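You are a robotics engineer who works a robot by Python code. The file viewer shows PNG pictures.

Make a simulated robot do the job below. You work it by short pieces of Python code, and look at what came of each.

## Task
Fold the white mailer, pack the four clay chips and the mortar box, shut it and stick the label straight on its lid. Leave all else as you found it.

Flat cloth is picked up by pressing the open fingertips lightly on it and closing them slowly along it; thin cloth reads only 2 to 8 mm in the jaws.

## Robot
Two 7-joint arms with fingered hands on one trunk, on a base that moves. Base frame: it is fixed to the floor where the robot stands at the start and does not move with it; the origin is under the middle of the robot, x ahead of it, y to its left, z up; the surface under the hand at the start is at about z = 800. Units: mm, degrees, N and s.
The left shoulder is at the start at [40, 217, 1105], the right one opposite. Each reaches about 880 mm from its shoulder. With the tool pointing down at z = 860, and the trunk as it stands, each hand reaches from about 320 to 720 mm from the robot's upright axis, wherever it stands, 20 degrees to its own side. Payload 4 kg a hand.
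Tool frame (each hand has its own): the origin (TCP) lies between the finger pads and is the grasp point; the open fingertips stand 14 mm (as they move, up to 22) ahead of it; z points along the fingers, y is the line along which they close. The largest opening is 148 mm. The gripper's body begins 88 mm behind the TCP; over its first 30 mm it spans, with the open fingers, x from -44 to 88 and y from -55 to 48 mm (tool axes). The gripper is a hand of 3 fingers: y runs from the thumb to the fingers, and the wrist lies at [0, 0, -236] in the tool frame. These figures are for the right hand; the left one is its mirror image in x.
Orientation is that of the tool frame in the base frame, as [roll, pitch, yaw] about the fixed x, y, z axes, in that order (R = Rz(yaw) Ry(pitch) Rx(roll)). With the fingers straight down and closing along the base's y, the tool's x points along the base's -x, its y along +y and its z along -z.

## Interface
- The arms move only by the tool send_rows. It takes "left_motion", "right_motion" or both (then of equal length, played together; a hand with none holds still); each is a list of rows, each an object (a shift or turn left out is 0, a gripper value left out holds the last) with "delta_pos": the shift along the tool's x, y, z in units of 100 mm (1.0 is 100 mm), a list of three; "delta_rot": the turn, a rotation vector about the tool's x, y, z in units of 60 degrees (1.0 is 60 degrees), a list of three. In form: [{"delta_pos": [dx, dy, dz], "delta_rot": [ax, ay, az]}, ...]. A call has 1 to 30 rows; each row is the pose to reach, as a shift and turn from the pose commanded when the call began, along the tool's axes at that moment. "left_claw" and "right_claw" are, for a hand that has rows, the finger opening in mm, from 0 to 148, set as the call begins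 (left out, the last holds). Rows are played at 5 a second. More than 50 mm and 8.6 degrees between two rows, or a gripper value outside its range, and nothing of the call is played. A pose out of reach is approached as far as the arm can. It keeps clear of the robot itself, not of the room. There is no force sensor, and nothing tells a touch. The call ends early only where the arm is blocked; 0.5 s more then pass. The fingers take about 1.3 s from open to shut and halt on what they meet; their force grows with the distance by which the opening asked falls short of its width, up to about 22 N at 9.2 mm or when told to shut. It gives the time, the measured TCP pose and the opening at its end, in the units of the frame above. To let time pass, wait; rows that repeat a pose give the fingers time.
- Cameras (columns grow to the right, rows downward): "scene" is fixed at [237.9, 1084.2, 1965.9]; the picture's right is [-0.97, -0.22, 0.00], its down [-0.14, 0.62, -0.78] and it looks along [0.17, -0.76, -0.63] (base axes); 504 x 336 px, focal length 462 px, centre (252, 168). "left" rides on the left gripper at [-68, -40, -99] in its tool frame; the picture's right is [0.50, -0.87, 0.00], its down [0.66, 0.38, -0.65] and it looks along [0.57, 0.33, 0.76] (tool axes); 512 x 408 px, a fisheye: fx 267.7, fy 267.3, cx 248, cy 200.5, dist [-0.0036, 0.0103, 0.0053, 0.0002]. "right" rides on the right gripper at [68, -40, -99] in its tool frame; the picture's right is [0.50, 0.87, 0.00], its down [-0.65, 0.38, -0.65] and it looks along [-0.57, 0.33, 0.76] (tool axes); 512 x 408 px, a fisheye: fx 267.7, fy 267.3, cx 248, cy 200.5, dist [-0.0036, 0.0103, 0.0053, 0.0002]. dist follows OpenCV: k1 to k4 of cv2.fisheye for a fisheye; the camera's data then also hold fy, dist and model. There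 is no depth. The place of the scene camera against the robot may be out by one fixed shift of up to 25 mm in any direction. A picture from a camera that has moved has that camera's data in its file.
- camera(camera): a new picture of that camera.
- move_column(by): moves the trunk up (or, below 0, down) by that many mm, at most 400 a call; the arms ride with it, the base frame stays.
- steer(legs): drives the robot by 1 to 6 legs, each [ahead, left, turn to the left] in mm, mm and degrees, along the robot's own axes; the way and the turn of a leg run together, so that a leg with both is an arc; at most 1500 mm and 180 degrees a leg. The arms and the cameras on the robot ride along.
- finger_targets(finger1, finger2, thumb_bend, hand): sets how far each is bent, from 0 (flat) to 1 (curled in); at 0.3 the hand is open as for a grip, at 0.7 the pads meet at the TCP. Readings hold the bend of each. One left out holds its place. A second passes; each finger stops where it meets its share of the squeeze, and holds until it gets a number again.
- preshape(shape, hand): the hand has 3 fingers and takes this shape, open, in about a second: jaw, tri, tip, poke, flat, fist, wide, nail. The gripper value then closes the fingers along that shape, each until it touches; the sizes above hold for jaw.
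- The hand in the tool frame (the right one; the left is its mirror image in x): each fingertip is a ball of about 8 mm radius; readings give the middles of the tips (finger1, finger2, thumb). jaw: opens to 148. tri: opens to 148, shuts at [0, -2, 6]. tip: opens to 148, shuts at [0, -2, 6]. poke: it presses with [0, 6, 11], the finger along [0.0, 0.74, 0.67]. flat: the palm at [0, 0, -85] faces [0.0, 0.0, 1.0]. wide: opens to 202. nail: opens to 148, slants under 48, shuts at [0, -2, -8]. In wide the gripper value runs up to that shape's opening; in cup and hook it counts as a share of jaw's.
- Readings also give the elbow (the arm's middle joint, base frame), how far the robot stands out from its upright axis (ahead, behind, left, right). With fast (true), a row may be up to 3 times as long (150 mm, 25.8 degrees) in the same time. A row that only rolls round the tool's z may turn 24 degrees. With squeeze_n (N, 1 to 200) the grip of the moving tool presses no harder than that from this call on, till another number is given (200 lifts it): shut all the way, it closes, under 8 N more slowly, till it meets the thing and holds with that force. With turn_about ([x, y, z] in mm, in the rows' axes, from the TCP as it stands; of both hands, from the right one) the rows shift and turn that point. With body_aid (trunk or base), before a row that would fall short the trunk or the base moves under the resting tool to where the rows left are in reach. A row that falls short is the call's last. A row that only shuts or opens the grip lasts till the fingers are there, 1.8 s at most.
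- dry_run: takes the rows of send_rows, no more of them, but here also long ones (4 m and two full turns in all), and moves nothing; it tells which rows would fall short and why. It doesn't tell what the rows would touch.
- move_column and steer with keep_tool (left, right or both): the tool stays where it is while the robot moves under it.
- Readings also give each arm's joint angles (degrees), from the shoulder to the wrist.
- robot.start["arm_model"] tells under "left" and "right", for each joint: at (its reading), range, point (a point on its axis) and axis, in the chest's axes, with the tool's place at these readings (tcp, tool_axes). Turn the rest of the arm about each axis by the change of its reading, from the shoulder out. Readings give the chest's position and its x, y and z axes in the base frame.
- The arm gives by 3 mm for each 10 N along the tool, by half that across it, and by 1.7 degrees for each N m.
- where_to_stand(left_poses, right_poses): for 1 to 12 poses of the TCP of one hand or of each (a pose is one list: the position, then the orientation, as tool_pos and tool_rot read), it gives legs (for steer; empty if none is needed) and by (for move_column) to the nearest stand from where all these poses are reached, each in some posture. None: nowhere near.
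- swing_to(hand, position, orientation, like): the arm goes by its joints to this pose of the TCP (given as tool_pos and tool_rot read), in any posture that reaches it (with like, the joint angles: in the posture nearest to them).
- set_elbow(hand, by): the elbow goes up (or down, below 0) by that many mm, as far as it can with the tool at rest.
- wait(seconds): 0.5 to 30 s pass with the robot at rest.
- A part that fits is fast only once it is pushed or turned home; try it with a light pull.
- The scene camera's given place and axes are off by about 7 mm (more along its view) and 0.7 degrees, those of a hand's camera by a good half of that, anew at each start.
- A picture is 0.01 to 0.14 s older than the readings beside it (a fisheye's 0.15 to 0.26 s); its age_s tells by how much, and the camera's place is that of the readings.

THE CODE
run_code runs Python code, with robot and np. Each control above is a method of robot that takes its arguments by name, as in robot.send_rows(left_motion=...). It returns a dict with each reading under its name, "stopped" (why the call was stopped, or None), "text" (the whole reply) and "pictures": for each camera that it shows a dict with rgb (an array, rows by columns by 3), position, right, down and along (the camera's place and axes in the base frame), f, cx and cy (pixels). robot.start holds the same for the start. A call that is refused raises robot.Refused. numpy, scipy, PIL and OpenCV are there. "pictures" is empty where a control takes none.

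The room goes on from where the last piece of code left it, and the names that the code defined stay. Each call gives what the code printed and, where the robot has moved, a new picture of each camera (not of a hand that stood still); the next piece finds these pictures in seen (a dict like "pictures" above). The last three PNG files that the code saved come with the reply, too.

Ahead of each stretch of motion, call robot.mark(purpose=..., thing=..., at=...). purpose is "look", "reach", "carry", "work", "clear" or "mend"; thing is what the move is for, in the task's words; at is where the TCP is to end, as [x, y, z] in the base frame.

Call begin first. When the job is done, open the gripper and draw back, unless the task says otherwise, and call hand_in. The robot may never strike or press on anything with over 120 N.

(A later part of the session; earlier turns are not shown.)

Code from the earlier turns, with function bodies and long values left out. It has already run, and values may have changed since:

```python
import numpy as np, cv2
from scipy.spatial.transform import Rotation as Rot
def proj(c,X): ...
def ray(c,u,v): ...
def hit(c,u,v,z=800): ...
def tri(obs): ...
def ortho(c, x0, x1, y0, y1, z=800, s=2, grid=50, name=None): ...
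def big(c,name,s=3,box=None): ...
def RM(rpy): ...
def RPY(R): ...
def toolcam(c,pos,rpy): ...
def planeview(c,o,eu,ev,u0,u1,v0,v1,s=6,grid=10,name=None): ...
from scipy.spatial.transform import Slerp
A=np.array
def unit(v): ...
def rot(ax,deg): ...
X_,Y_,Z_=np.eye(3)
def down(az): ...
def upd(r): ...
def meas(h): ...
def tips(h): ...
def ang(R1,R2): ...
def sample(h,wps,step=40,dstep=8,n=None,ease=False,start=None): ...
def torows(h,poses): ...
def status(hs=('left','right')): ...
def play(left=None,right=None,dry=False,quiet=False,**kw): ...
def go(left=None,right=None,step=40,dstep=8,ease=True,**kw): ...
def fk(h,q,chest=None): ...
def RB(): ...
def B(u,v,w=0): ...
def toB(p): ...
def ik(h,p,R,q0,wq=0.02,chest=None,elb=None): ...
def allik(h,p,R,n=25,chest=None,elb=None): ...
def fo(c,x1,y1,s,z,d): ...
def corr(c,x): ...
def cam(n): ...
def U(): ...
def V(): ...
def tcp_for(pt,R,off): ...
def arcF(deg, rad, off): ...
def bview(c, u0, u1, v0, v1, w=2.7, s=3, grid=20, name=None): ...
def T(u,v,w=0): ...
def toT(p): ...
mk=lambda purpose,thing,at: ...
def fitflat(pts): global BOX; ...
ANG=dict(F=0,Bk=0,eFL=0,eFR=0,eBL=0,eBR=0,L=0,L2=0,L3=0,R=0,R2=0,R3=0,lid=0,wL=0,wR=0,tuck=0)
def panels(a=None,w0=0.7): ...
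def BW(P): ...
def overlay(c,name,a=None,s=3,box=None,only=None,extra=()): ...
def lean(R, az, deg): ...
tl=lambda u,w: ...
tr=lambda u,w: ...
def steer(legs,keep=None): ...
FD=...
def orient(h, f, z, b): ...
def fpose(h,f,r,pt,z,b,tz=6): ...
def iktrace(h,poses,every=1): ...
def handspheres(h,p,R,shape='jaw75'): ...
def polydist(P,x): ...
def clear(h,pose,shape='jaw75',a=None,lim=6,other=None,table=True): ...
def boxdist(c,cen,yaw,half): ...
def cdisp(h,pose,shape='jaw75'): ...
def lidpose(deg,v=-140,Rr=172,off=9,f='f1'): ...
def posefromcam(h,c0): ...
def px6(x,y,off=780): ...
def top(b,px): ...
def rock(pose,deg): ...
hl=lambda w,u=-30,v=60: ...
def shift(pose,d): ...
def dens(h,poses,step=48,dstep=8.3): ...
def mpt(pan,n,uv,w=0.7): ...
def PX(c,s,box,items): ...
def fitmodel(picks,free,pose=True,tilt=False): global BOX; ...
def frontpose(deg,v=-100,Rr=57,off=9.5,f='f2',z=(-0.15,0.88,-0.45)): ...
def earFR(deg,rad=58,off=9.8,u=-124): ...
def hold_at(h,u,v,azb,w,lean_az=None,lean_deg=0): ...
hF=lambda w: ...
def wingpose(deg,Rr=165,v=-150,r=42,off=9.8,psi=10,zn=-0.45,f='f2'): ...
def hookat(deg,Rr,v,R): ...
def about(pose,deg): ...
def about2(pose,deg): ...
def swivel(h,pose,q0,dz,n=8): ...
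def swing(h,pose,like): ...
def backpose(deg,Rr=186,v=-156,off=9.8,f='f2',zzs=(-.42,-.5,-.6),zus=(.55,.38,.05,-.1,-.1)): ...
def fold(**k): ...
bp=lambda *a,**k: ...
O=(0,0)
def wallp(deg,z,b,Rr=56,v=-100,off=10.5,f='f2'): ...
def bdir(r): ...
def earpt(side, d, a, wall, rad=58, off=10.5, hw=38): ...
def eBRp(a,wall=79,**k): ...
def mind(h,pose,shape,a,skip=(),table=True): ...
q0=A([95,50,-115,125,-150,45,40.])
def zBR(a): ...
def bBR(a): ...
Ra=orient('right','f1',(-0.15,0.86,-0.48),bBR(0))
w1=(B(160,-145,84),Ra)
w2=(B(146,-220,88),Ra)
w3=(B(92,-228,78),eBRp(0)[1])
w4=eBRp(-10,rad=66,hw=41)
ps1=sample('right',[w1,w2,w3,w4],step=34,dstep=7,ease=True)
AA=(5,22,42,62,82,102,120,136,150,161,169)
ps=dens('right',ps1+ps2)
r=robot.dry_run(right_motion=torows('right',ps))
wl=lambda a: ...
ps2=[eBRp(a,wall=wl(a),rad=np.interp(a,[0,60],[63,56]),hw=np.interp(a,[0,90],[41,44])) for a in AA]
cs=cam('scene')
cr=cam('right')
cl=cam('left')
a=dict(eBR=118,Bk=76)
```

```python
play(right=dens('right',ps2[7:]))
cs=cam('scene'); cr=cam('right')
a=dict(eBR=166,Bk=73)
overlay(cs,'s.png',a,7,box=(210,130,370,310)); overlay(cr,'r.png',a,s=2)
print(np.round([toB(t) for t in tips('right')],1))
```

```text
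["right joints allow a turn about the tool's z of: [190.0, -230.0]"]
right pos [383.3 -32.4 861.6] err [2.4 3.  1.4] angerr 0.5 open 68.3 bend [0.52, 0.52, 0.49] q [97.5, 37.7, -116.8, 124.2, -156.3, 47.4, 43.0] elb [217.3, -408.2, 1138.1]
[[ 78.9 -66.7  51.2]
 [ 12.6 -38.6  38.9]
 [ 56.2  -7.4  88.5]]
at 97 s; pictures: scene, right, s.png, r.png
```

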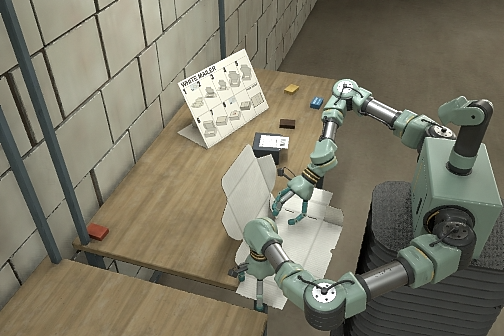

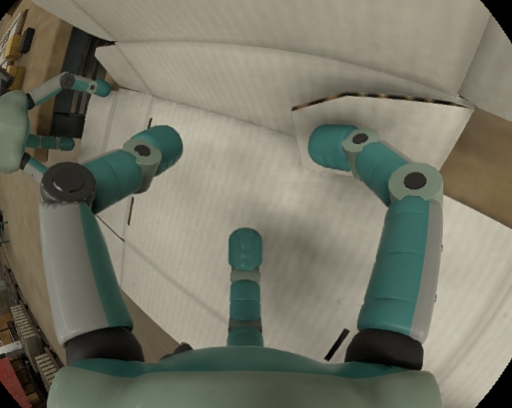

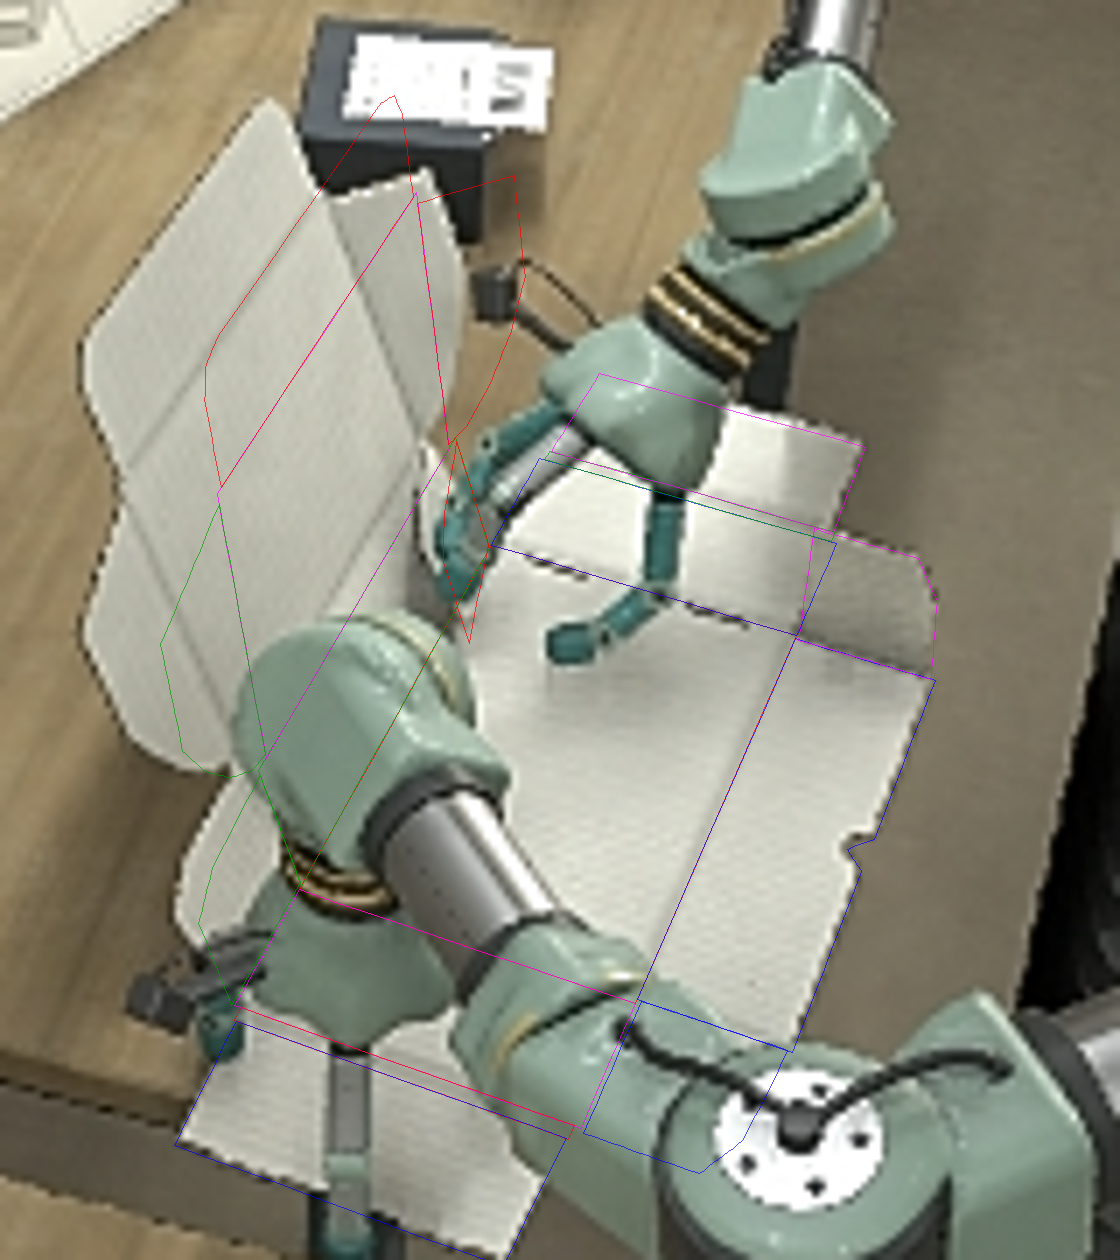

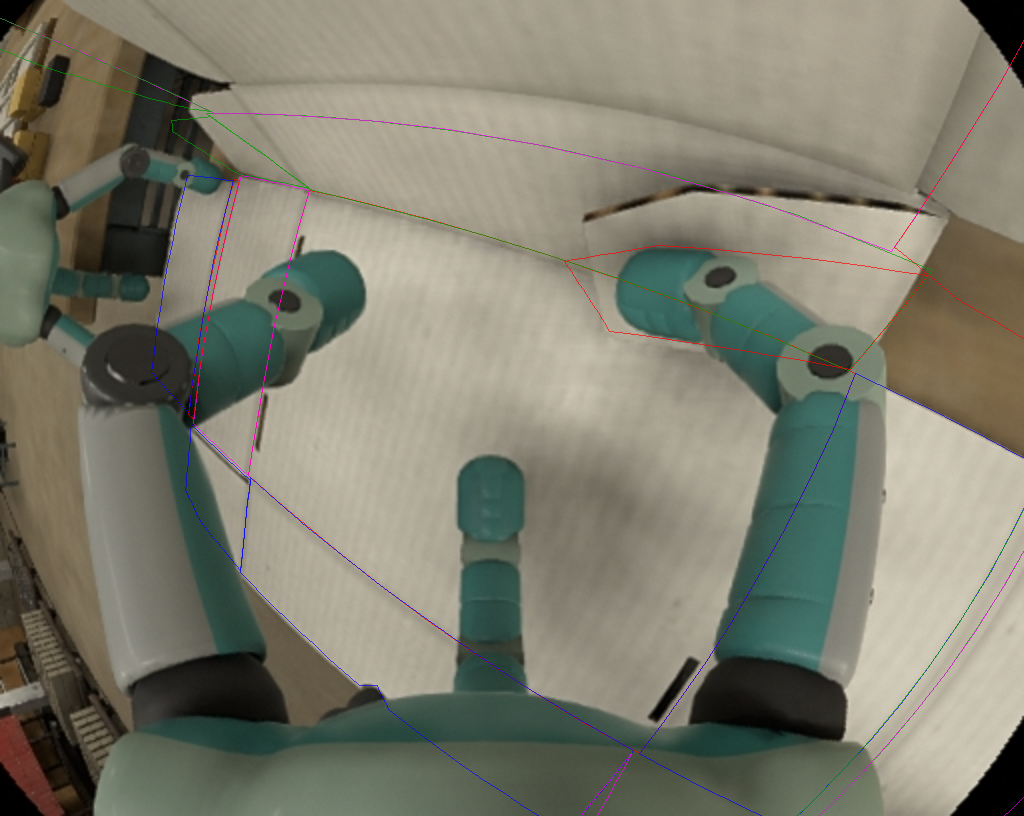

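```python
pk=PX(cr,2,O,[('lid',(154.5,-114),(918,190)),('lid',(154.5,114),(232,85)),('eBR',(136,-199.5),(585,218)),('eBR',(148,-176),(692,188)),('eBR',(152,-122.5),(940,213)),('eBL',(136,199.5),(190,97))])
pk+=PX(cs,7,(210,130,370,310),[('lid',(312,-114),(330,200)),('lid',(312,114),(122,475)),('wR',(284,-180),(430,170))])
sv=dict(ANG); ANG.update(Bk=60,eBR=155)
fitmodel(pk,['Bk','lid','eBR','wR'],pose=False)
ANGnow=dict(ANG); ANG.update(sv)
```

```text
c [344.4  15.5] T [-251.4   20.3] yaw -10.9 tilt None {'Bk': 60.0, 'lid': 10.7, 'eBR': 164.4, 'wR': 18.0}
res [7.1 3.6 1.6 4.6 0.8 8.7 1.  1.9 0.4]
at 97 s; pictures: none, as the robot has not moved
```

```python
def fdist(h,pose,shape,f,W):
    return min(polydist(W,c)-r-1.4 for m,c,r in handspheres(h,*pose,shape) if m.startswith(f))
def contact(h,pose,shape,f,pan,a,n,back=30):
    # shift pose along n (box axes) from outside until finger f touches panel pan
    W=BW(panels(a)[pan][0]); n=RB()@unit(n); t=-back
    for i in range(40):
        d=fdist(h,shift(pose,n*t),shape,f,W)
        if d<0.1: break
        t+=d
    return shift(pose,n*t)
def fwall(deg,R,v,Rr):
    a=np.radians(deg); e=A([-np.cos(a),0,np.sin(a)]); n=A([np.sin(a),0,np.cos(a)])
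    pt=A([-82,v,0.7])+Rr*e-10*n
    return contact('right',(B(*pt)-R@(unit(FD['right']['f1'])*82+Z_*6),R),'jaw148','f1','F',{'F':deg},n,back=45)
ANG.update(eBR=84,Bk=76,lid=10,wR=19)
def Rside(roll,zu,zz): r=np.radians(roll); return orient('right','f1',(zu,np.sqrt(1-zu**2-zz**2),zz),(-np.sin(r),0,-np.cos(r)))
FW=[]
for deg,roll,zu,zz in [(0,14,-0.05,-0.17),(15,14,-0.05,-0.2),(32,14,-0.03,-0.25),(50,15,0,-0.32),(68,18,0.03,-0.42),(82,22,0.06,-0.52)]:
    p=fwall(deg,Rside(roll,zu,zz),-100,56); FW.append(p)
    print(deg,np.round(toB(p[0])),clear('right',p,'jaw148',{'F':deg},lim=12))
Rtop=orient('right','f1',(-0.04,0,-1),(-1,0,0))
Rs=Rside(22,0.06,-0.52); print(ang(Rs,Rtop))
sl=Slerp([0,1],Rot.from_matrix([Rs,Rtop]))
for s_ in np.linspace(0.1,1,10):
    R=sl(s_).as_matrix()
    p=fwall(89,R,np.interp(s_,[0,0.7,1],[-100,-48,-35]),np.interp(s_,[0,0.5,0.8,1],[56,54,42,17])); FW.append(p)
    print('%.1f'%s_,np.round(toB(p[0])),clear('right',p,'jaw148',{'F':89},lim=12))
ps=dens('right',ps2[:3:-1][1:]+[ps2[3]])
pre=shift(FW[0],RB()@A([0,-48,-4]))
ps+=sample('right',[(B(-30,-190,95),sl(0).as_matrix()) if 0 else (B(-40,-195,100),Rot.from_matrix([ps2[3][1],pre[1]]).mean().as_matrix()),pre],start=ps[-1])
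n0=len(ps)
allp=dens('right',ps+[shift(FW[0],(0,0,-4))]+FW[1:]); print(n0,len(allp))
iktrace('right',allp,3)
```

```text
0 [-118.  -91.   59.] cam/R2:-3 cam/R3:-3 cam/R:-1 f11/F:1 f11/eFR:1 f12/F:5 f12/eFR:5 f1tip/F:11
15 [-122.  -89.   73.] f11/eFR:1 f11/F:1 f12/F:5 f12/eFR:6
32 [-121.  -85.   90.] f11/eFR:1 f11/F:1 f12/F:6 f12/eFR:6
50 [-112.  -80.  106.] f11/F:1 f11/eFR:1 f12/F:6 f12/eFR:6
68 [-92. -74. 118.] f11/F:1 f11/eFR:1 f12/F:4 f12/eFR:6 f1tip/F:9
82 [-67. -69. 121.] f11/F:1 f11/eFR:1 f12/F:3 f12/eFR:5 f1tip/F:5
83.66452015246877
0.1 [-50. -60. 117.] f11/F:1 f1tip/F:1 f12/F:1 f11/eFR:6 f12/eFR:10
0.2 [-42. -51. 111.] f1tip/F:1 f11/F:1 f12/F:1
0.3 [-35. -44. 104.] f1tip/F:0 f12/F:1 f11/F:1
0.4 [-29. -39.  97.] f1tip/F:0 f12/F:1 f11/F:2
0.5 [-24. -34.  89.] f1tip/F:1 f12/F:1 f11/F:2
0.6 [-21. -31.  78.] f11/F:1 f12/F:2 f1tip/F:2
0.7 [-20. -28.  67.] f11/F:1 f12/F:3 f1tip/F:5
0.8 [-19. -30.  57.] f11/F:1 f12/F:5 f1tip/F:7
0.9 [-24. -32.  38.] f11/F:1 f10/F:8 f12/F:10
1.0 [-37. -35.  20.] f10/F:1 thtip/base:2 f2tip/base:2 thtip/table:5 f2tip/table:5 th2/base:7 f22/base:7 f11/F:9 thtip/eFR:9 th2/eFR:10 th2/table:10 f22/table:10
18 46
0 e0.0 [  97.2   39.1 -117.1  125.1 -156.4   46.2   42.7] elb [ 211.9 -415.1 1133.3] wr [ -52.4 -189.6  226.9]
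3 e0.0 [  99.    48.5 -120.5  129.8 -151.7   33.7   38.7] elb [ 172.8 -462.1 1135.4] wr [ -61.3 -244.8  226.4]
6 e2.7 [ 111.6   54.4 -144.   120.8 -161.    -6.9   55.3] elb [ 132.4 -492.5 1170.1] wr [ -23.9 -336.7  198.9]
9 e13.5 [ 110.4   61.6 -144.   118.8 -161.   -23.4   79.5] elb [  98.2 -518.9 1152.3] wr [ -25.6 -379.1  185.6]
12 e9.9 [ 109.4   66.9 -144.   118.2 -161.   -35.7  103.4] elb [  71.1 -535.  1139.3] wr [ -34.1 -407.9  174.8]
15 e0.0 [  96.4   66.7 -138.1  123.4 -151.   -31.3  105.1] elb [  77.2 -533.5 1105.1] wr [ -74.2 -386.6  132.8]
18 e0.0 [  78.6   62.9 -125.6  126.3 -135.6  -26.    95.4] elb [  93.7 -520.  1055. ] wr [-106.4 -347.3   95.3]
21 e0.0 [  79.1   62.2 -115.9  134.8 -131.6   -7.1   89.1] elb [ 100.8 -516.6 1059.7] wr [-114.2 -313.4  148.5]
24 e0.0 [  91.8   58.  -111.3  136.8 -124.    16.8   95.5] elb [ 130.2 -500.7 1105.1] wr [ -90.5 -279.1  230.4]
27 e0.0 [  95.2   52.1 -108.4  133.8 -124.4   30.2  104.7] elb [ 159.  -476.5 1122.5] wr [ -74.  -246.6  258.5]
30 e0.0 [  97.    45.5 -106.5  132.3 -128.1   43.5  115.5] elb [ 187.8 -446.  1134.4] wr [ -73.  -209.8  275.2]
33 e0.0 [  99.6   38.4 -106.8  128.7 -126.1   53.7  122.3] elb [ 213.5 -409.8 1151.5] wr [ -67.4 -171.   288. ]
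36 e0.0 [ 101.5   31.5 -107.6  123.3 -121.2   61.8  126.5] elb [ 233.6 -371.9 1165.3] wr [ -57.9 -132.1  294.4]
39 e0.0 [ 102.    25.  -108.7  116.7 -115.7   68.8  129.1] elb [ 249.3 -334.  1171.3] wr [-45.9 -93.9 292.2]
42 e0.0 [ 101.4   19.7 -110.4  110.  -110.3   75.1  130.8] elb [ 260.2 -302.1 1168.8] wr [-32.5 -62.8 280.7]
45 e0.0 [  99.1   14.7 -112.4  104.5 -106.6   80.7  134.5] elb [ 269.2 -271.2 1155.1] wr [-27.8 -35.  255.2]
at 97 s; pictures: none, as the robot has not moved
```

```python
KF='f2'
def fwall(deg,R,v,Rr):
    a=np.radians(deg); e=A([-np.cos(a),0,np.sin(a)]); n=A([np.sin(a),0,np.cos(a)])
    pt=A([-82,v,0.7])+Rr*e-10*n
    return contact('right',(B(*pt)-R@(unit(FD['right'][KF])*82+Z_*6),R),'jaw148',KF,'F',{'F':deg},n,back=45)
def Rside(roll,zu,zz): r=np.radians(roll); return orient('right',KF,(zu,np.sqrt(1-zu**2-zz**2),zz),(-np.sin(r),0,-np.cos(r)))
FW=[]
for deg,roll,zu,zz in [(0,14,-0.08,-0.17),(15,14,-0.08,-0.2),(32,14,-0.06,-0.26),(50,15,-0.03,-0.34),(68,18,0.0,-0.44),(82,22,0.04,-0.54)]:
    p=fwall(deg,Rside(roll,zu,zz),-102,55); FW.append(p)
    print(deg,np.round(toB(p[0])),clear('right',p,'jaw148',{'F':deg},lim=12))
Rtop=orient('right',KF,(-0.04,0,-1),(-1,0,0))
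Rs=Rside(22,0.04,-0.54)
sl=Slerp([0,1],Rot.from_matrix([Rs,Rtop]))
for s_ in np.linspace(0.1,1,10):
    R=sl(s_).as_matrix()
    p=fwall(89,R,np.interp(s_,[0,0.7,1],[-102,-88,-88]),np.interp(s_,[0,0.5,0.8,1],[55,54,42,17])); FW.append(p)
    print('%.1f'%s_,np.round(toB(p[0])),clear('right',p,'jaw148',{'F':89},lim=14))
back=[ps2[i] for i in (8,7,6,5,4)]
pre=shift(FW[0],RB()@A([0,-45,-5]))
mid=(B(-45,-175,108),Rside(18,-0.05,-0.45))
ps=dens('right',back); n1=len(ps)
out=sample('right',[mid,pre],start=ps[-1],step=38,dstep=7.5)
for p in out: print(np.round(toB(p[0])),clear('right',p,'jaw148',lim=14),'|',clear('right',p,'jaw75',lim=14))
ps+=out
allp=dens('right',ps+[shift(FW[0],(0,0,-4))]+FW[1:]); print(n1,len(ps),len(allp))
iktrace('right',allp,3)
r=robot.dry_run(right_motion=torows('right',allp[:30])); print(r['text'][:600])
```

```text
0 [-118.  -93.   60.] f21/F:1 f21/eFR:1 f22/F:4 f22/eFR:4 f2tip/F:11
15 [-121.  -90.   73.] f21/eFR:1 f21/F:1 f22/F:5 f22/eFR:5
32 [-121.  -86.   89.] f21/F:1 f21/eFR:1 f22/F:5 f22/eFR:5
50 [-112.  -80.  105.] f21/F:1 f21/eFR:1 f22/F:5 f22/eFR:5
68 [-93. -73. 116.] f21/F:1 f21/eFR:1 f22/F:4 f22/eFR:5 f2tip/F:10
82 [-68. -69. 119.] f21/F:1 f21/eFR:1 f22/F:3 f22/eFR:4 f2tip/F:6
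0.1 [-51. -65. 115.] f21/F:1 f22/F:2 f21/eFR:2 f2tip/F:2 f22/eFR:5
0.2 [-43. -63. 109.] f21/F:1 f2tip/F:1 f22/F:1 f21/eFR:4 f22/eFR:6
0.3 [-36. -61. 102.] f2tip/F:1 f22/F:1 f21/F:1 f21/eFR:7 f22/eFR:9
0.4 [-29. -61.  96.] f2tip/F:0 f22/F:1 f21/F:1 f21/eFR:10 f22/eFR:12
0.5 [-24. -62.  88.] f22/F:1 f2tip/F:1 f21/F:1 f21/eFR:14
0.6 [-22. -64.  78.] f21/F:1 f22/F:2 f2tip/F:3 f12/eBR:5 f11/eBR:7 f1tip/eBR:9
0.7 [-20. -68.  67.] f12/eBR:-4 f11/eBR:-4 f1tip/eBR:-2 f21/F:1 f22/F:4 f2tip/F:5
0.8 [-20. -74.  56.] f11/eBR:-6 f1tip/eBR:-4 f12/eBR:-4 f21/F:1 f22/F:5 f2tip/F:7
0.9 [-24. -81.  38.] f11/eBR:0 f21/F:1 f12/eBR:6 f20/F:8 f1tip/eBR:8 f10/eBR:10 f22/F:10 f2tip/F:13
1.0 [-37. -88.  20.] f20/F:1 thtip/base:2 f1tip/R:2 thtip/table:5 f1tip/table:5 th2/base:7 f12/R:7 f21/F:9 th2/table:10 f12/table:10 f10/eFR:12
[  -5. -133.   76.]  | f1tip/eBR:6 f12/eBR:11
[ -13. -141.   82.]  | f1tip/eBR:9 f12/eBR:14
[ -20. -149.   88.]  | f1tip/eBR:13
[ -28. -156.   94.]  | 
[ -35. -164.  100.]  | 
[ -42. -172.  106.]  | 
[ -63. -166.   95.] f2tip/R:12 f2tip/R2:13 | 
[ -90. -152.   75.]  | 
[-118. -138.   55.]  | f1tip/eFR:0 f12/eFR:5 thtip/eFR:8 f2tip/eFR:8 f2tip/F:11 th2/eFR:12 f22/eFR:13
5 14 41
0 e0.0 [  97.4   41.2 -117.3  127.1 -156.3   44.6   42.2] elb [ 203.9 -426.1 1133.2] wr [ -58.1 -201.4  228.1]
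3 e0.1 [ 102.9   52.1 -126.7  128.7 -145.1   22.1   35.4] elb [ 153.5 -479.2 1146.2] wr [ -53.7 -275.   221.8]
6 e0.4 [ 113.6   56.2 -144.   125.5 -160.9   -4.7   45. ] elb [ 121.6 -499.7 1174.1] wr [ -42.5 -335.6  210.7]
9 e12.0 [ 112.1   62.7 -144.   122.9 -161.   -21.3   28.9] elb [  91.3 -522.4 1155.7] wr [ -40.1 -373.1  196.2]
12 e0.1 [  94.8   66.9 -134.2  124.8 -156.4  -27.5    5.3] elb [  76.9 -533.5 1102. ] wr [ -74.5 -377.6  141. ]
15 e0.0 [  76.6   61.4 -117.3  129.4 -145.9  -16.8  -15.4] elb [ 102.4 -513.8 1049.8] wr [-102.5 -320.4  120.3]
18 e0.0 [  99.7   56.2 -124.2  136.7 -138.2    6.    -9.5] elb [ 135.8 -495.6 1130.3] wr [ -92.5 -285.   220. ]
21 e0.0 [ 108.2   49.8 -126.9  134.  -129.8   14.7   -3.9] elb [ 159.1 -469.3 1171.5] wr [ -74.  -258.5  253.3]
24 e0.0 [ 110.1   44.9 -124.9  132.7 -127.7   26.     2.6] elb [ 177.3 -446.1 1188.1] wr [ -69.9 -231.   271.6]
27 e0.0 [ 112.3   39.2 -124.5  130.7 -123.5   35.1    8.1] elb [ 194.8 -417.2 1207. ] wr [ -66.2 -201.8  285. ]
30 e0.0 [ 114.3   33.2 -125.   126.9 -116.    42.2   10.9] elb [ 209.8 -384.9 1224.8] wr [ -58.1 -171.6  294.4]
33 e0.0 [ 114.5   27.6 -125.6  122.4 -108.7   48.8   12.9] elb [ 223.9 -352.8 1232.5] wr [ -48.5 -142.1  293.5]
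36 e0.0 [ 113.8   22.8 -126.3  117.  -101.1   55.4   13. ] elb [ 235.4 -324.7 1233.1] wr [ -34.9 -116.2  287.7]
39 e0.0 [ 111.3   18.3 -127.9  112.8  -96.6   61.    16.1] elb [ 248.3 -297.7 1220.9] wr [-28.2 -94.5 264.2]
40 e0.0 [ 110.3   16.9 -128.4  111.7  -95.2   62.7   17.5] elb [ 252.1 -289.2 1215.6] wr [-27.9 -88.  255.2]
every row is in reach
right fingertips at the last pose, as now bent (base frame): [[343.0, -61.0, 885.0], [272.0, -47.0, 874.0], [313.0, 0.0, 911.0]]
at 97 s; pictures: scene
```

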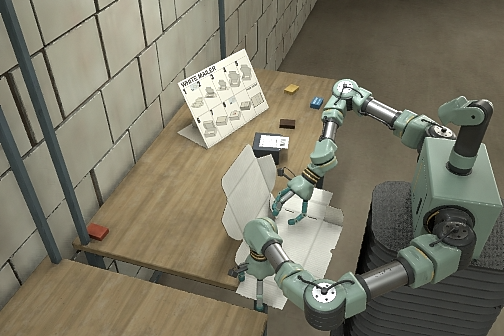

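```python
mid=(B(-45,-172,106),Rside(18,-0.12,-0.47))
out=sample('right',[mid,pre],start=ps2[4],step=38,dstep=7.5)
c1=dens('right',back+out[:1])
mk('clear','right back ear of the mailer',c1[-1][0])
play(right=c1,quiet=True)
c2=dens('right',out[1:])
mk('reach','front wall of the mailer',pre[0])
play(right=c2,right_claw=148)
cs=cam('scene'); cr=cam('right'); cl=cam('left')
overlay(cs,'s.png',None,7,box=(210,130,370,310)); overlay(cr,'r.png',None,s=2); overlay(cl,'l.png',None,s=2)
print(np.round([toB(t) for t in tips('right')],1))
```

```text
["right joints allow a turn about the tool's z of: [360.0, -40.0]"]
right pos [202.9 -94.5 857.2] err [-0.   3.1  2.1] angerr 0.6 open 146.2 bend [0.3, 0.3, 0.31] q [14.8, 63.5, -42.9, 126.3, -57.8, 37.5, -137.5] elb [-18.6, -523.5, 937.3]
[[ -40.5 -119.1   78.7]
 [-137.6 -143.8  -22.8]
 [-178.2 -124.5  112.8]]
at 104 s; pictures: scene, right, s.png, r.png, l.png
```

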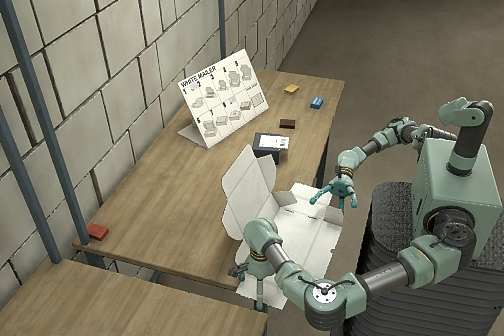

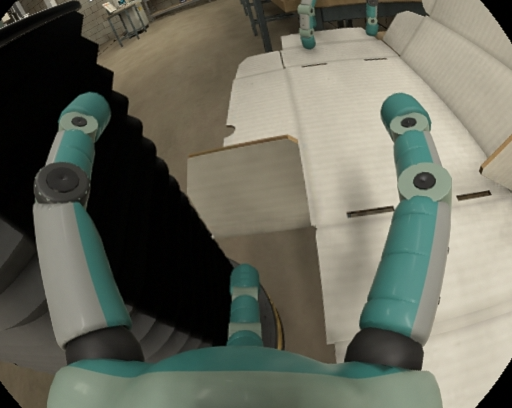

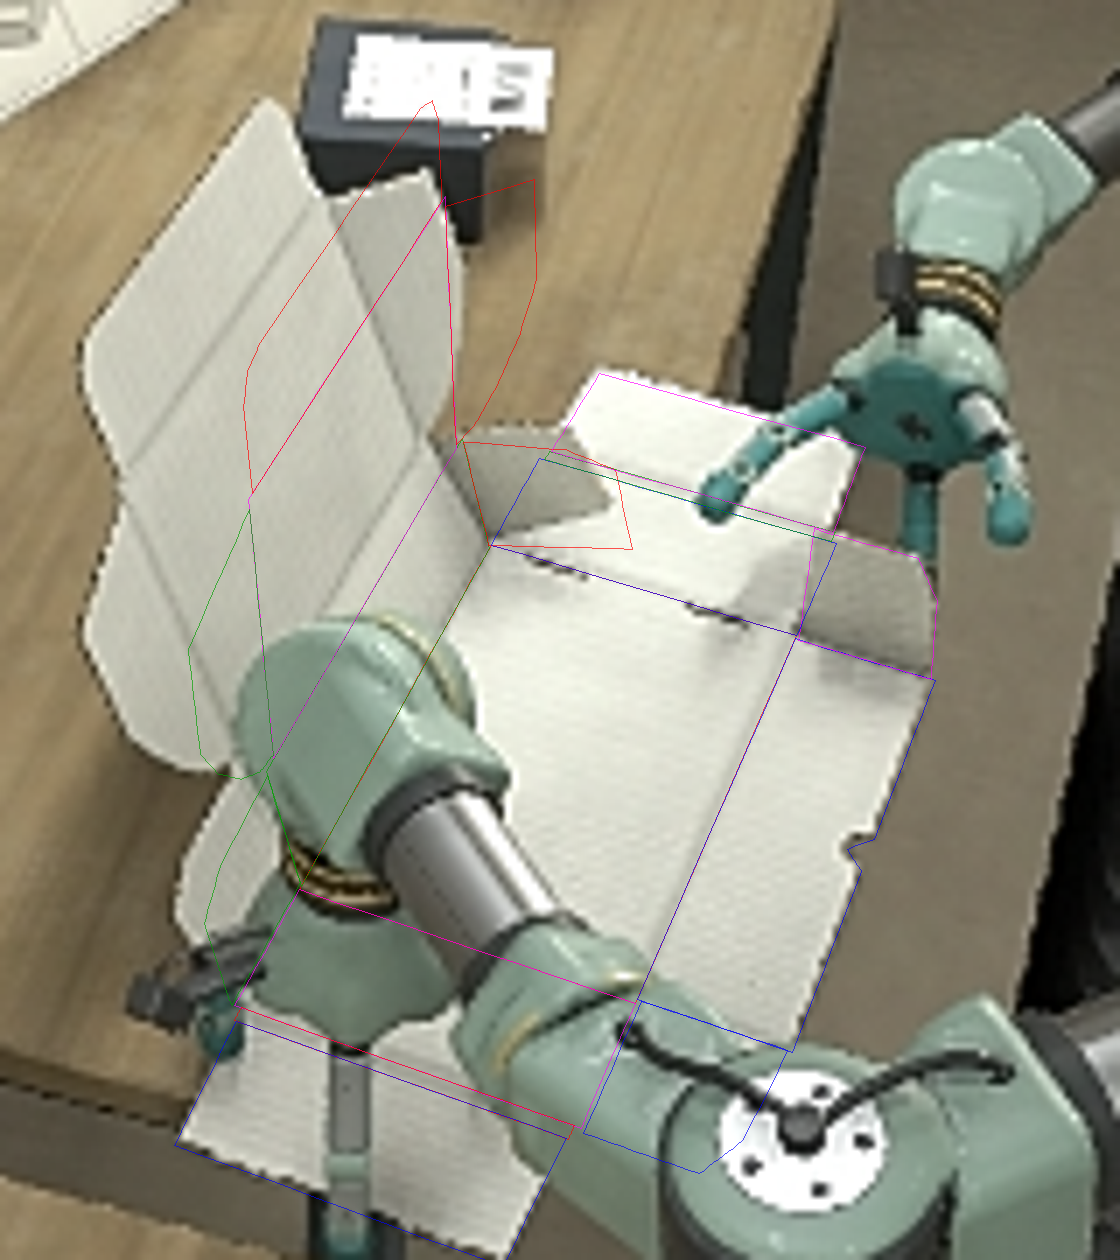

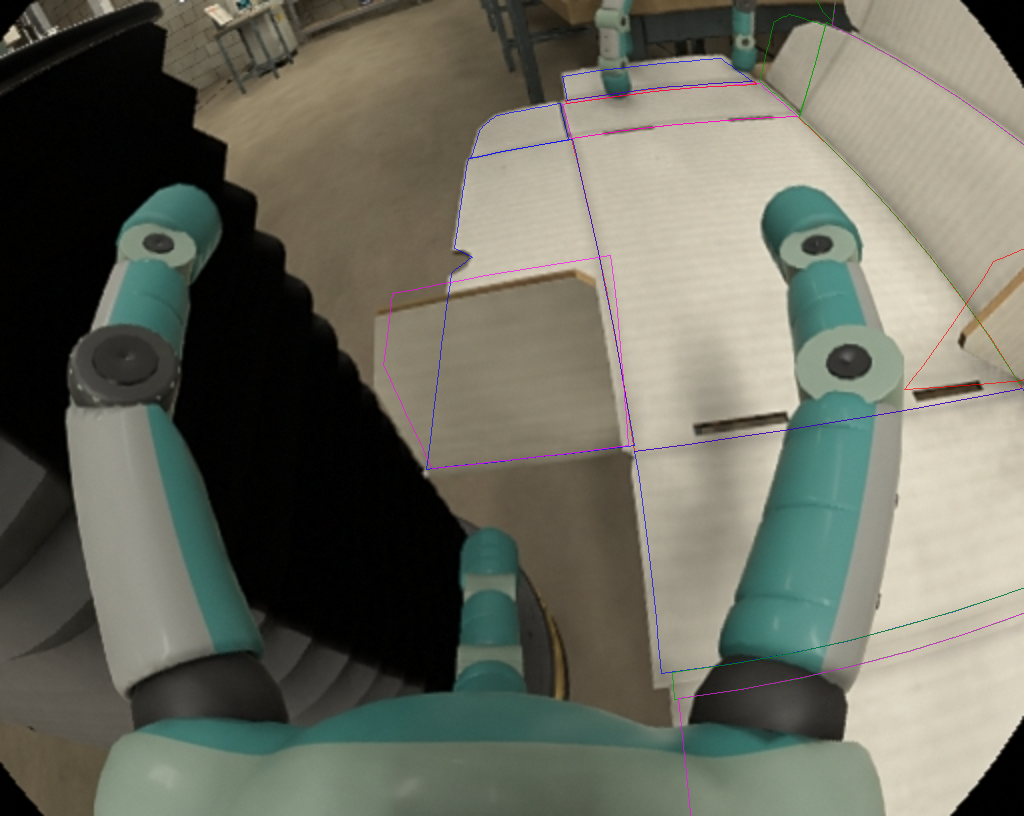

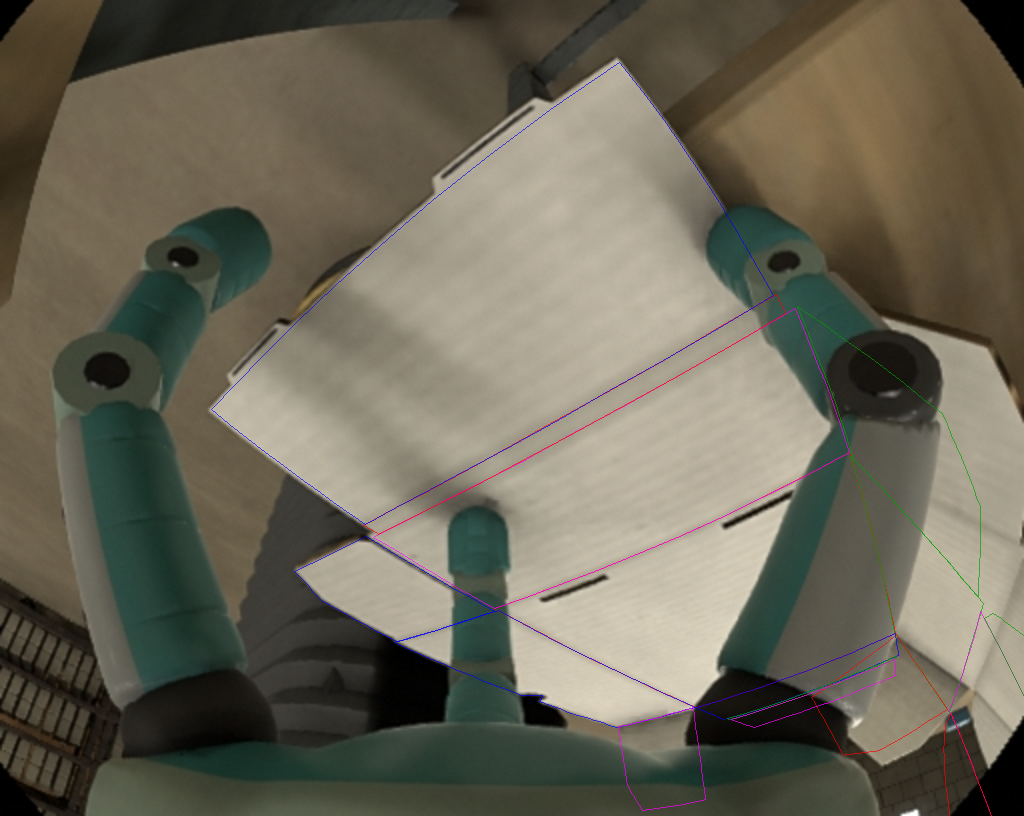

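```python
pk=PX(cs,7,(210,130,370,310),[('lid',(312,-114),(330,205)),('lid',(312,114),(122,475)),('wR',(284,-180),(430,170)),('eBR',(136,-199.5),(570,428)),('eBR',(88,-199.5),(612,505)),('eBR',(152,-122.5),(432,437))])
pk+=PX(cl,2,O,[('eBL',(136,199.5),(990,342))])
ANG.update(Bk=60)
fitmodel(pk,['Bk','lid','eBR','wR'],pose=False)
Rs=Rside(22,0.06,-0.54)
Rm=orient('right',KF,(0.26,0.32,-0.91),(-1,0,0))
sl=Slerp([0,0.55,1],Rot.from_matrix([Rs,Rm,Rtop]))
FW=[]
for deg,roll,zu,zz in [(0,14,-0.08,-0.17),(15,14,-0.08,-0.2),(32,14,-0.06,-0.26),(50,15,-0.03,-0.34),(68,18,0.01,-0.44),(82,22,0.06,-0.54)]:
    FW.append(fwall(deg,Rside(roll,zu,zz),-102,55))
for s_ in np.linspace(0.1,1,10):
    R=sl(s_).as_matrix()
    p=fwall(88,R,np.interp(s_,[0,0.7,1],[-102,-94,-90]),np.interp(s_,[0,0.6,0.8,1],[55,55,44,19])); FW.append(p)
    print('%.1f'%s_,np.round(toB(p[0])),clear('right',p,'jaw148',{'F':88},lim=14))
allp=dens('right',[shift(FW[0],(0,0,-4))]+FW[1:]); print(len(allp))
iktrace('right',allp,3)
r=robot.dry_run(right_motion=torows('right',allp[:30])); print(r['text'][:600])
```

```text
c [344.4  15.5] T [-251.4   20.3] yaw -10.9 tilt None {'Bk': 54.0, 'lid': 19.1, 'eBR': 84.6, 'wR': 18.4}
res [1.3 2.4 0.3 1.7 1.  2.3 1. ]
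0.1 [-46. -71. 114.] f21/F:1 f2tip/F:1 f22/F:1 f21/eFR:2 f22/eFR:4
0.2 [-35. -75. 107.] f2tip/F:1 f22/F:1 f21/F:2 f21/eFR:4 f22/eFR:6
0.3 [-27. -82. 100.] f1tip/eBR:-1 f12/eBR:-0 f2tip/F:0 f22/F:1 f21/F:3 f21/eFR:6 f22/eFR:8
0.4 [-21. -90.  92.] f2tip/F:0 f22/F:1 f21/F:3 f1tip/eBR:4 f12/eBR:6 f21/eFR:9 f22/eFR:10
0.5 [ -17. -100.   84.] f2tip/F:1 f22/F:1 f21/F:4 f21/eFR:12 f22/eFR:13
0.6 [ -15. -103.   79.] f2tip/F:0 f22/F:1 f21/F:3 f21/eFR:14
0.7 [-16. -99.  68.] f21/F:1 f22/F:2 f2tip/F:3
0.8 [-18. -96.  58.] f21/F:1 f22/F:4 f2tip/F:6
0.9 [-24. -93.  40.] f21/F:1 f20/F:9 f22/F:10 f2tip/F:14
1.0 [-38. -90.  21.] f20/F:1 thtip/base:3 f1tip/R:3 thtip/table:6 f1tip/table:6 f21/F:8 th2/base:8 f12/R:8 th2/table:11 f12/table:11 f10/eFR:14
22
0 e0.1 [  22.8   57.5  -50.7  125.7  -66.7   33.8 -126.1] elb [  12.2 -502.1  913.5] wr [ -98.7 -324.2   96. ]
3 e0.1 [  39.4   59.2  -56.   136.6 -100.3   36.4  -78.3] elb [  56.  -507.2  954.5] wr [-105.1 -301.7  184.9]
6 e0.0 [  52.9   52.7  -56.6  135.1 -118.1   57.6  -51.4] elb [ 113.  -481.7  973.2] wr [ -80.9 -267.4  246. ]
9 e0.0 [  57.    49.1  -57.6  135.6 -132.4   71.5  -30.8] elb [ 136.  -465.5  978.2] wr [ -83.4 -247.5  263.6]
12 e0.0 [  62.    45.   -60.8  135.7 -142.5   87.3  -15.1] elb [ 161.7 -445.9  988.6] wr [ -87.6 -223.   278. ]
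15 e0.0 [  67.3   41.1  -64.8  133.7 -147.7  102.1   -3.1] elb [ 185.8 -425.4 1004.2] wr [ -84.5 -197.3  289.8]
18 e0.0 [  73.5   34.4  -71.1  123.9 -145.   114.8   -0.6] elb [ 217.2 -389.  1025. ] wr [ -54.1 -150.8  294.9]
21 e0.0 [  75.1   25.9  -79.8  111.7 -140.4  121.2   -6.4] elb [ 241.4 -338.7 1022.8] wr [-28.4 -90.  256.5]
every row is in reach
right fingertips at the last pose, as now bent (base frame): [[318.0, -141.0, 815.0], [211.0, -48.0, 819.0], [345.0, -2.0, 814.0]]
at 104 s; pictures: scene
```

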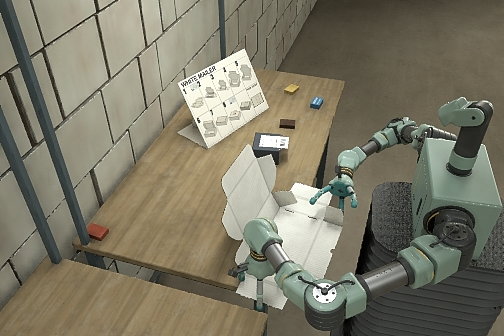

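```python
ANG.update(Bk=57,lid=14)
c=dens('right',[shift(FW[0],(0,0,-4))]+FW[1:6])
mk('work','front wall of the mailer',c[-1][0])
play(right=c)
cs=cam('scene'); cr=cam('right'); cl=cam('left')
a=dict(F=80)
overlay(cs,'s.png',a,7,box=(210,130,370,310)); overlay(cr,'r.png',a,s=2); overlay(cl,'l.png',a,s=2)
print(np.round([toB(t) for t in tips('right')],1))
```

```text
["right joints allow a turn about the tool's z of: [270.0, -200.0]"]
right pos [266.8 -38.5 919.7] err [1.1 1.7 0.9] angerr 0.5 open 146.9 bend [0.3, 0.29, 0.31] q [57.8, 54.0, -62.5, 136.5, -119.3, 54.3, -46.6] elb [120.2, -483.9, 990.0]
[[  16.   -64.8  122.2]
 [-104.8 -101.5   53.8]
 [-109.5  -23.4  173.9]]
at 106 s; pictures: scene, right, s.png, r.png, l.png
```

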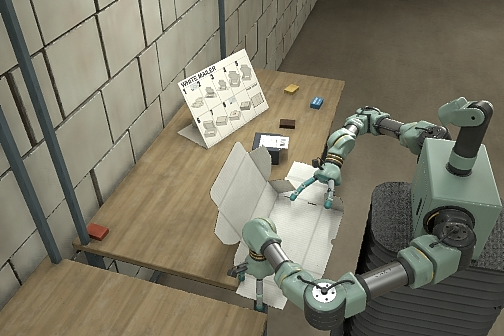

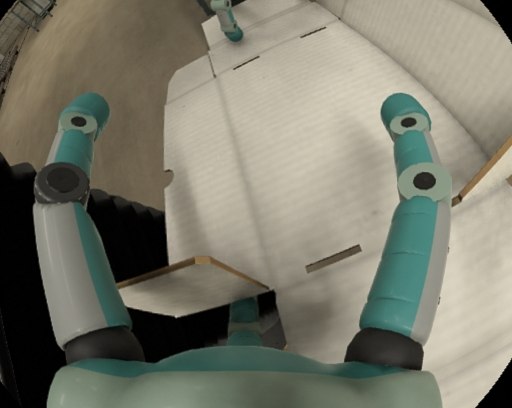

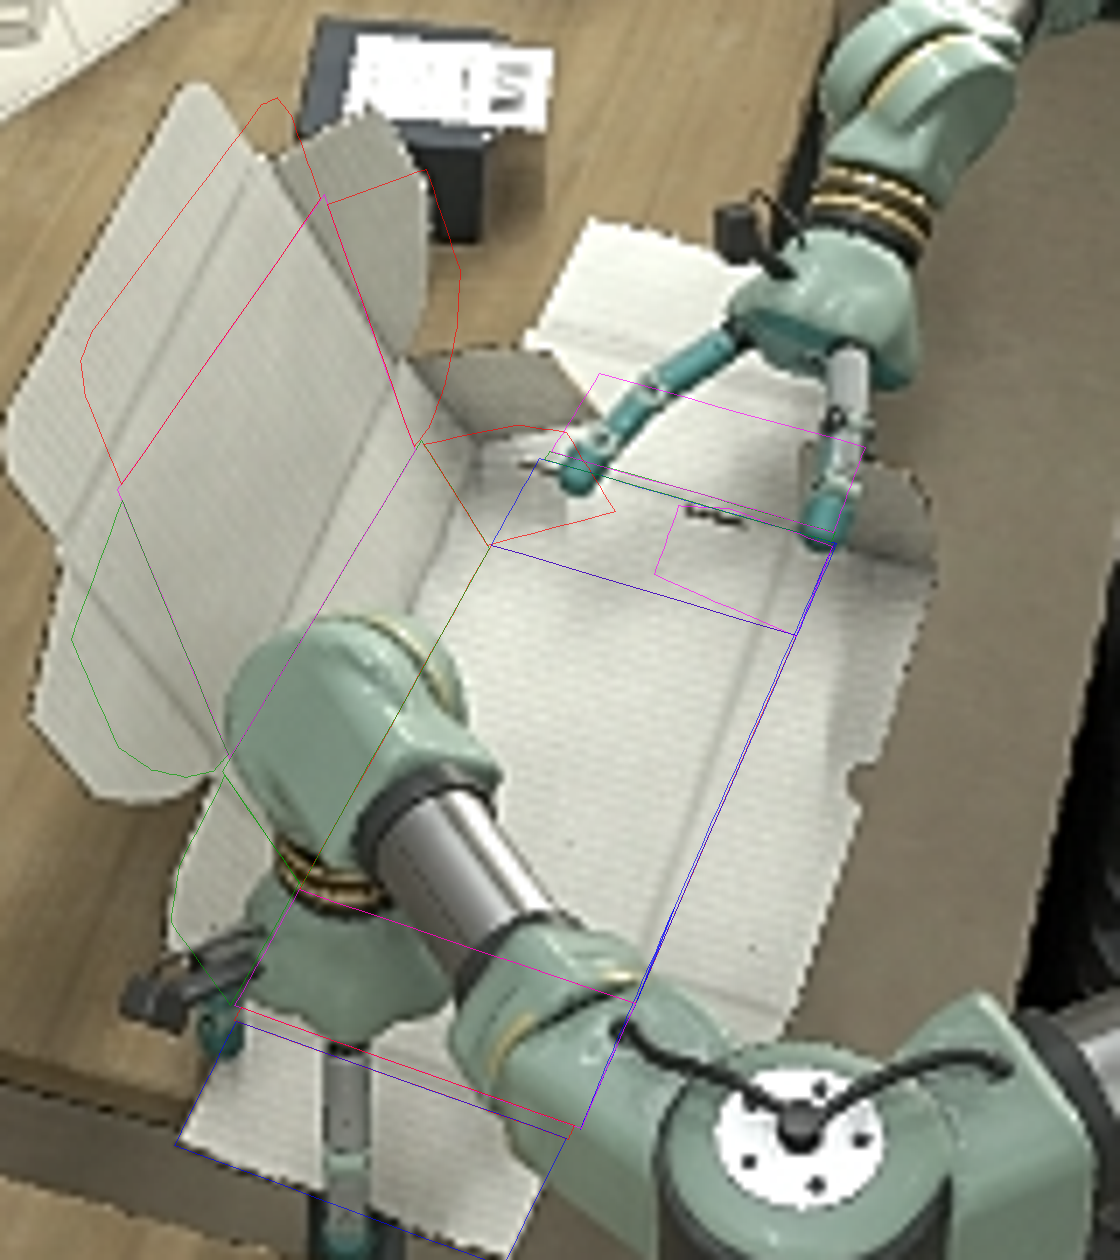

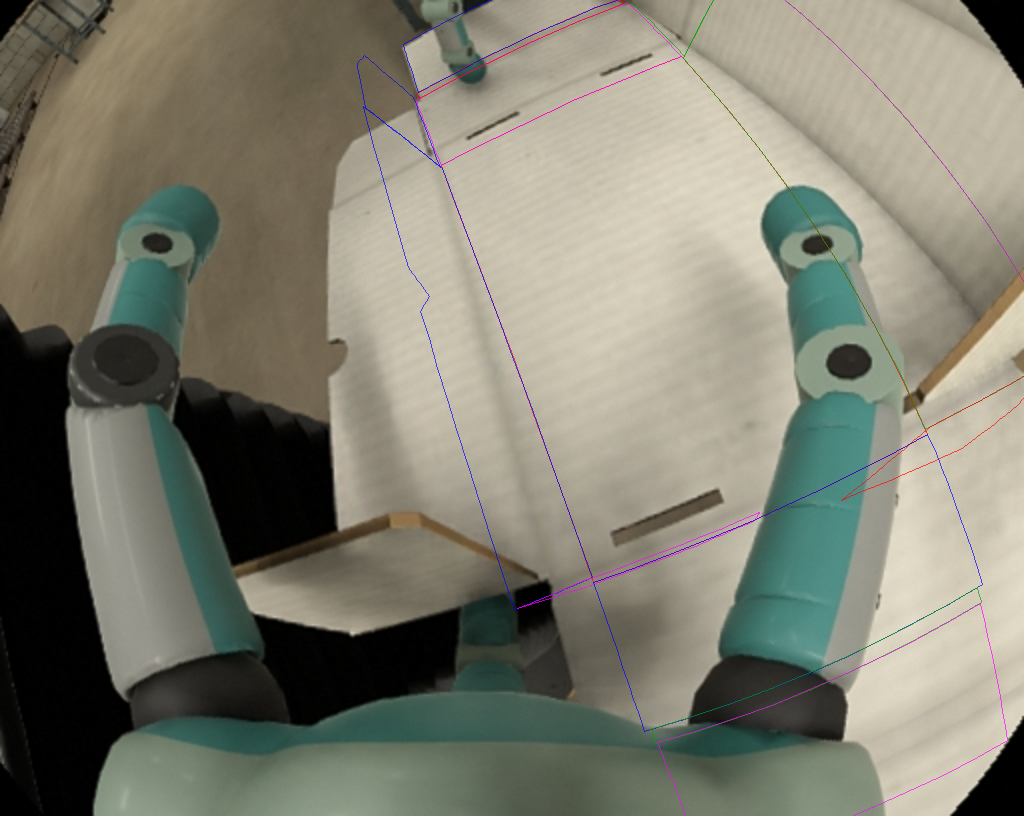

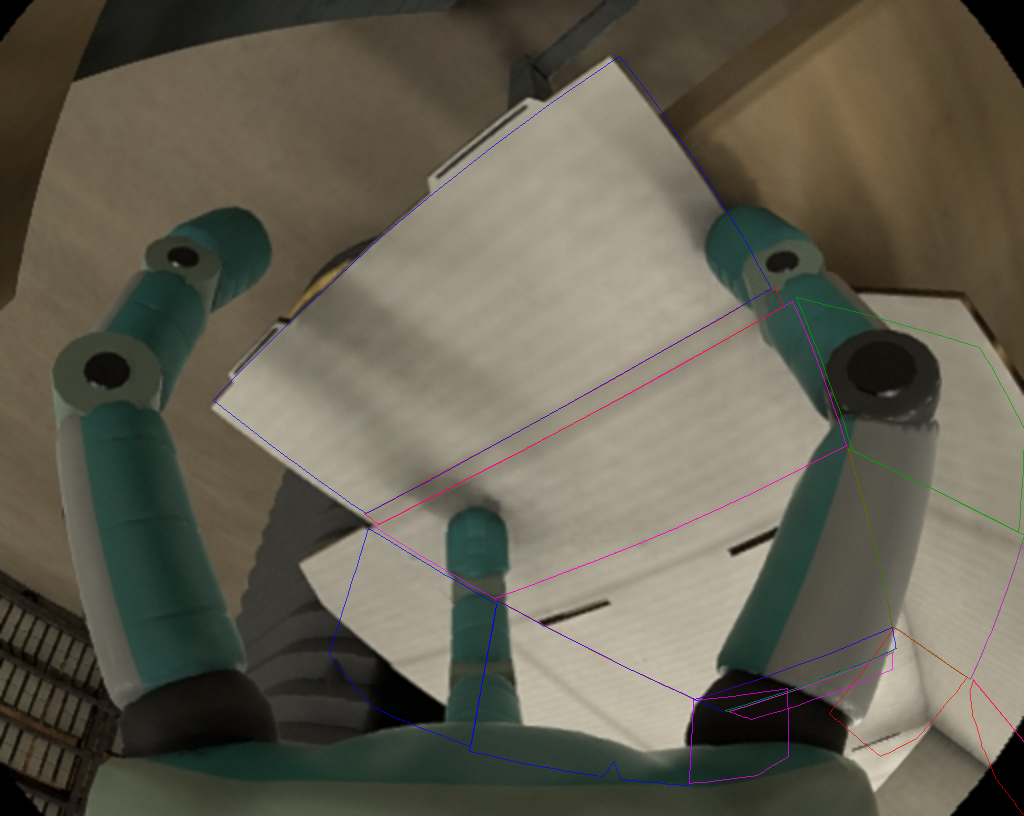

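```python
c=dens('right',[FW[4],FW[3],FW[2],FW[1],shift(FW[0],(0,0,-1))])
mk('mend','front wall of the mailer',c[-1][0])
play(right=c)
cs=cam('scene'); cr=cam('right'); cl=cam('left')
overlay(cs,'s.png',None,7,box=(210,130,370,310)); overlay(cr,'r.png',None,s=2); overlay(cl,'l.png',None,s=2)
print(np.round([toB(t) for t in tips('right')],1))
```

```text
["right joints allow a turn about the tool's z of: [360.0, -50.0]"]
right pos [209.9 -51.8 859.3] err [-1.5  1.6  0.2] angerr 0.4 open 146.9 bend [0.3, 0.31, 0.31] q [25.7, 59.2, -54.7, 127.8, -65.6, 29.8, -124.7] elb [21.4, -504.7, 927.9]
[[ -41.7  -75.5   80.5]
 [-139.4  -99.7  -18. ]
 [-179.2  -81.4  115.1]]
at 108 s; pictures: scene, right, s.png, r.png, l.png
```

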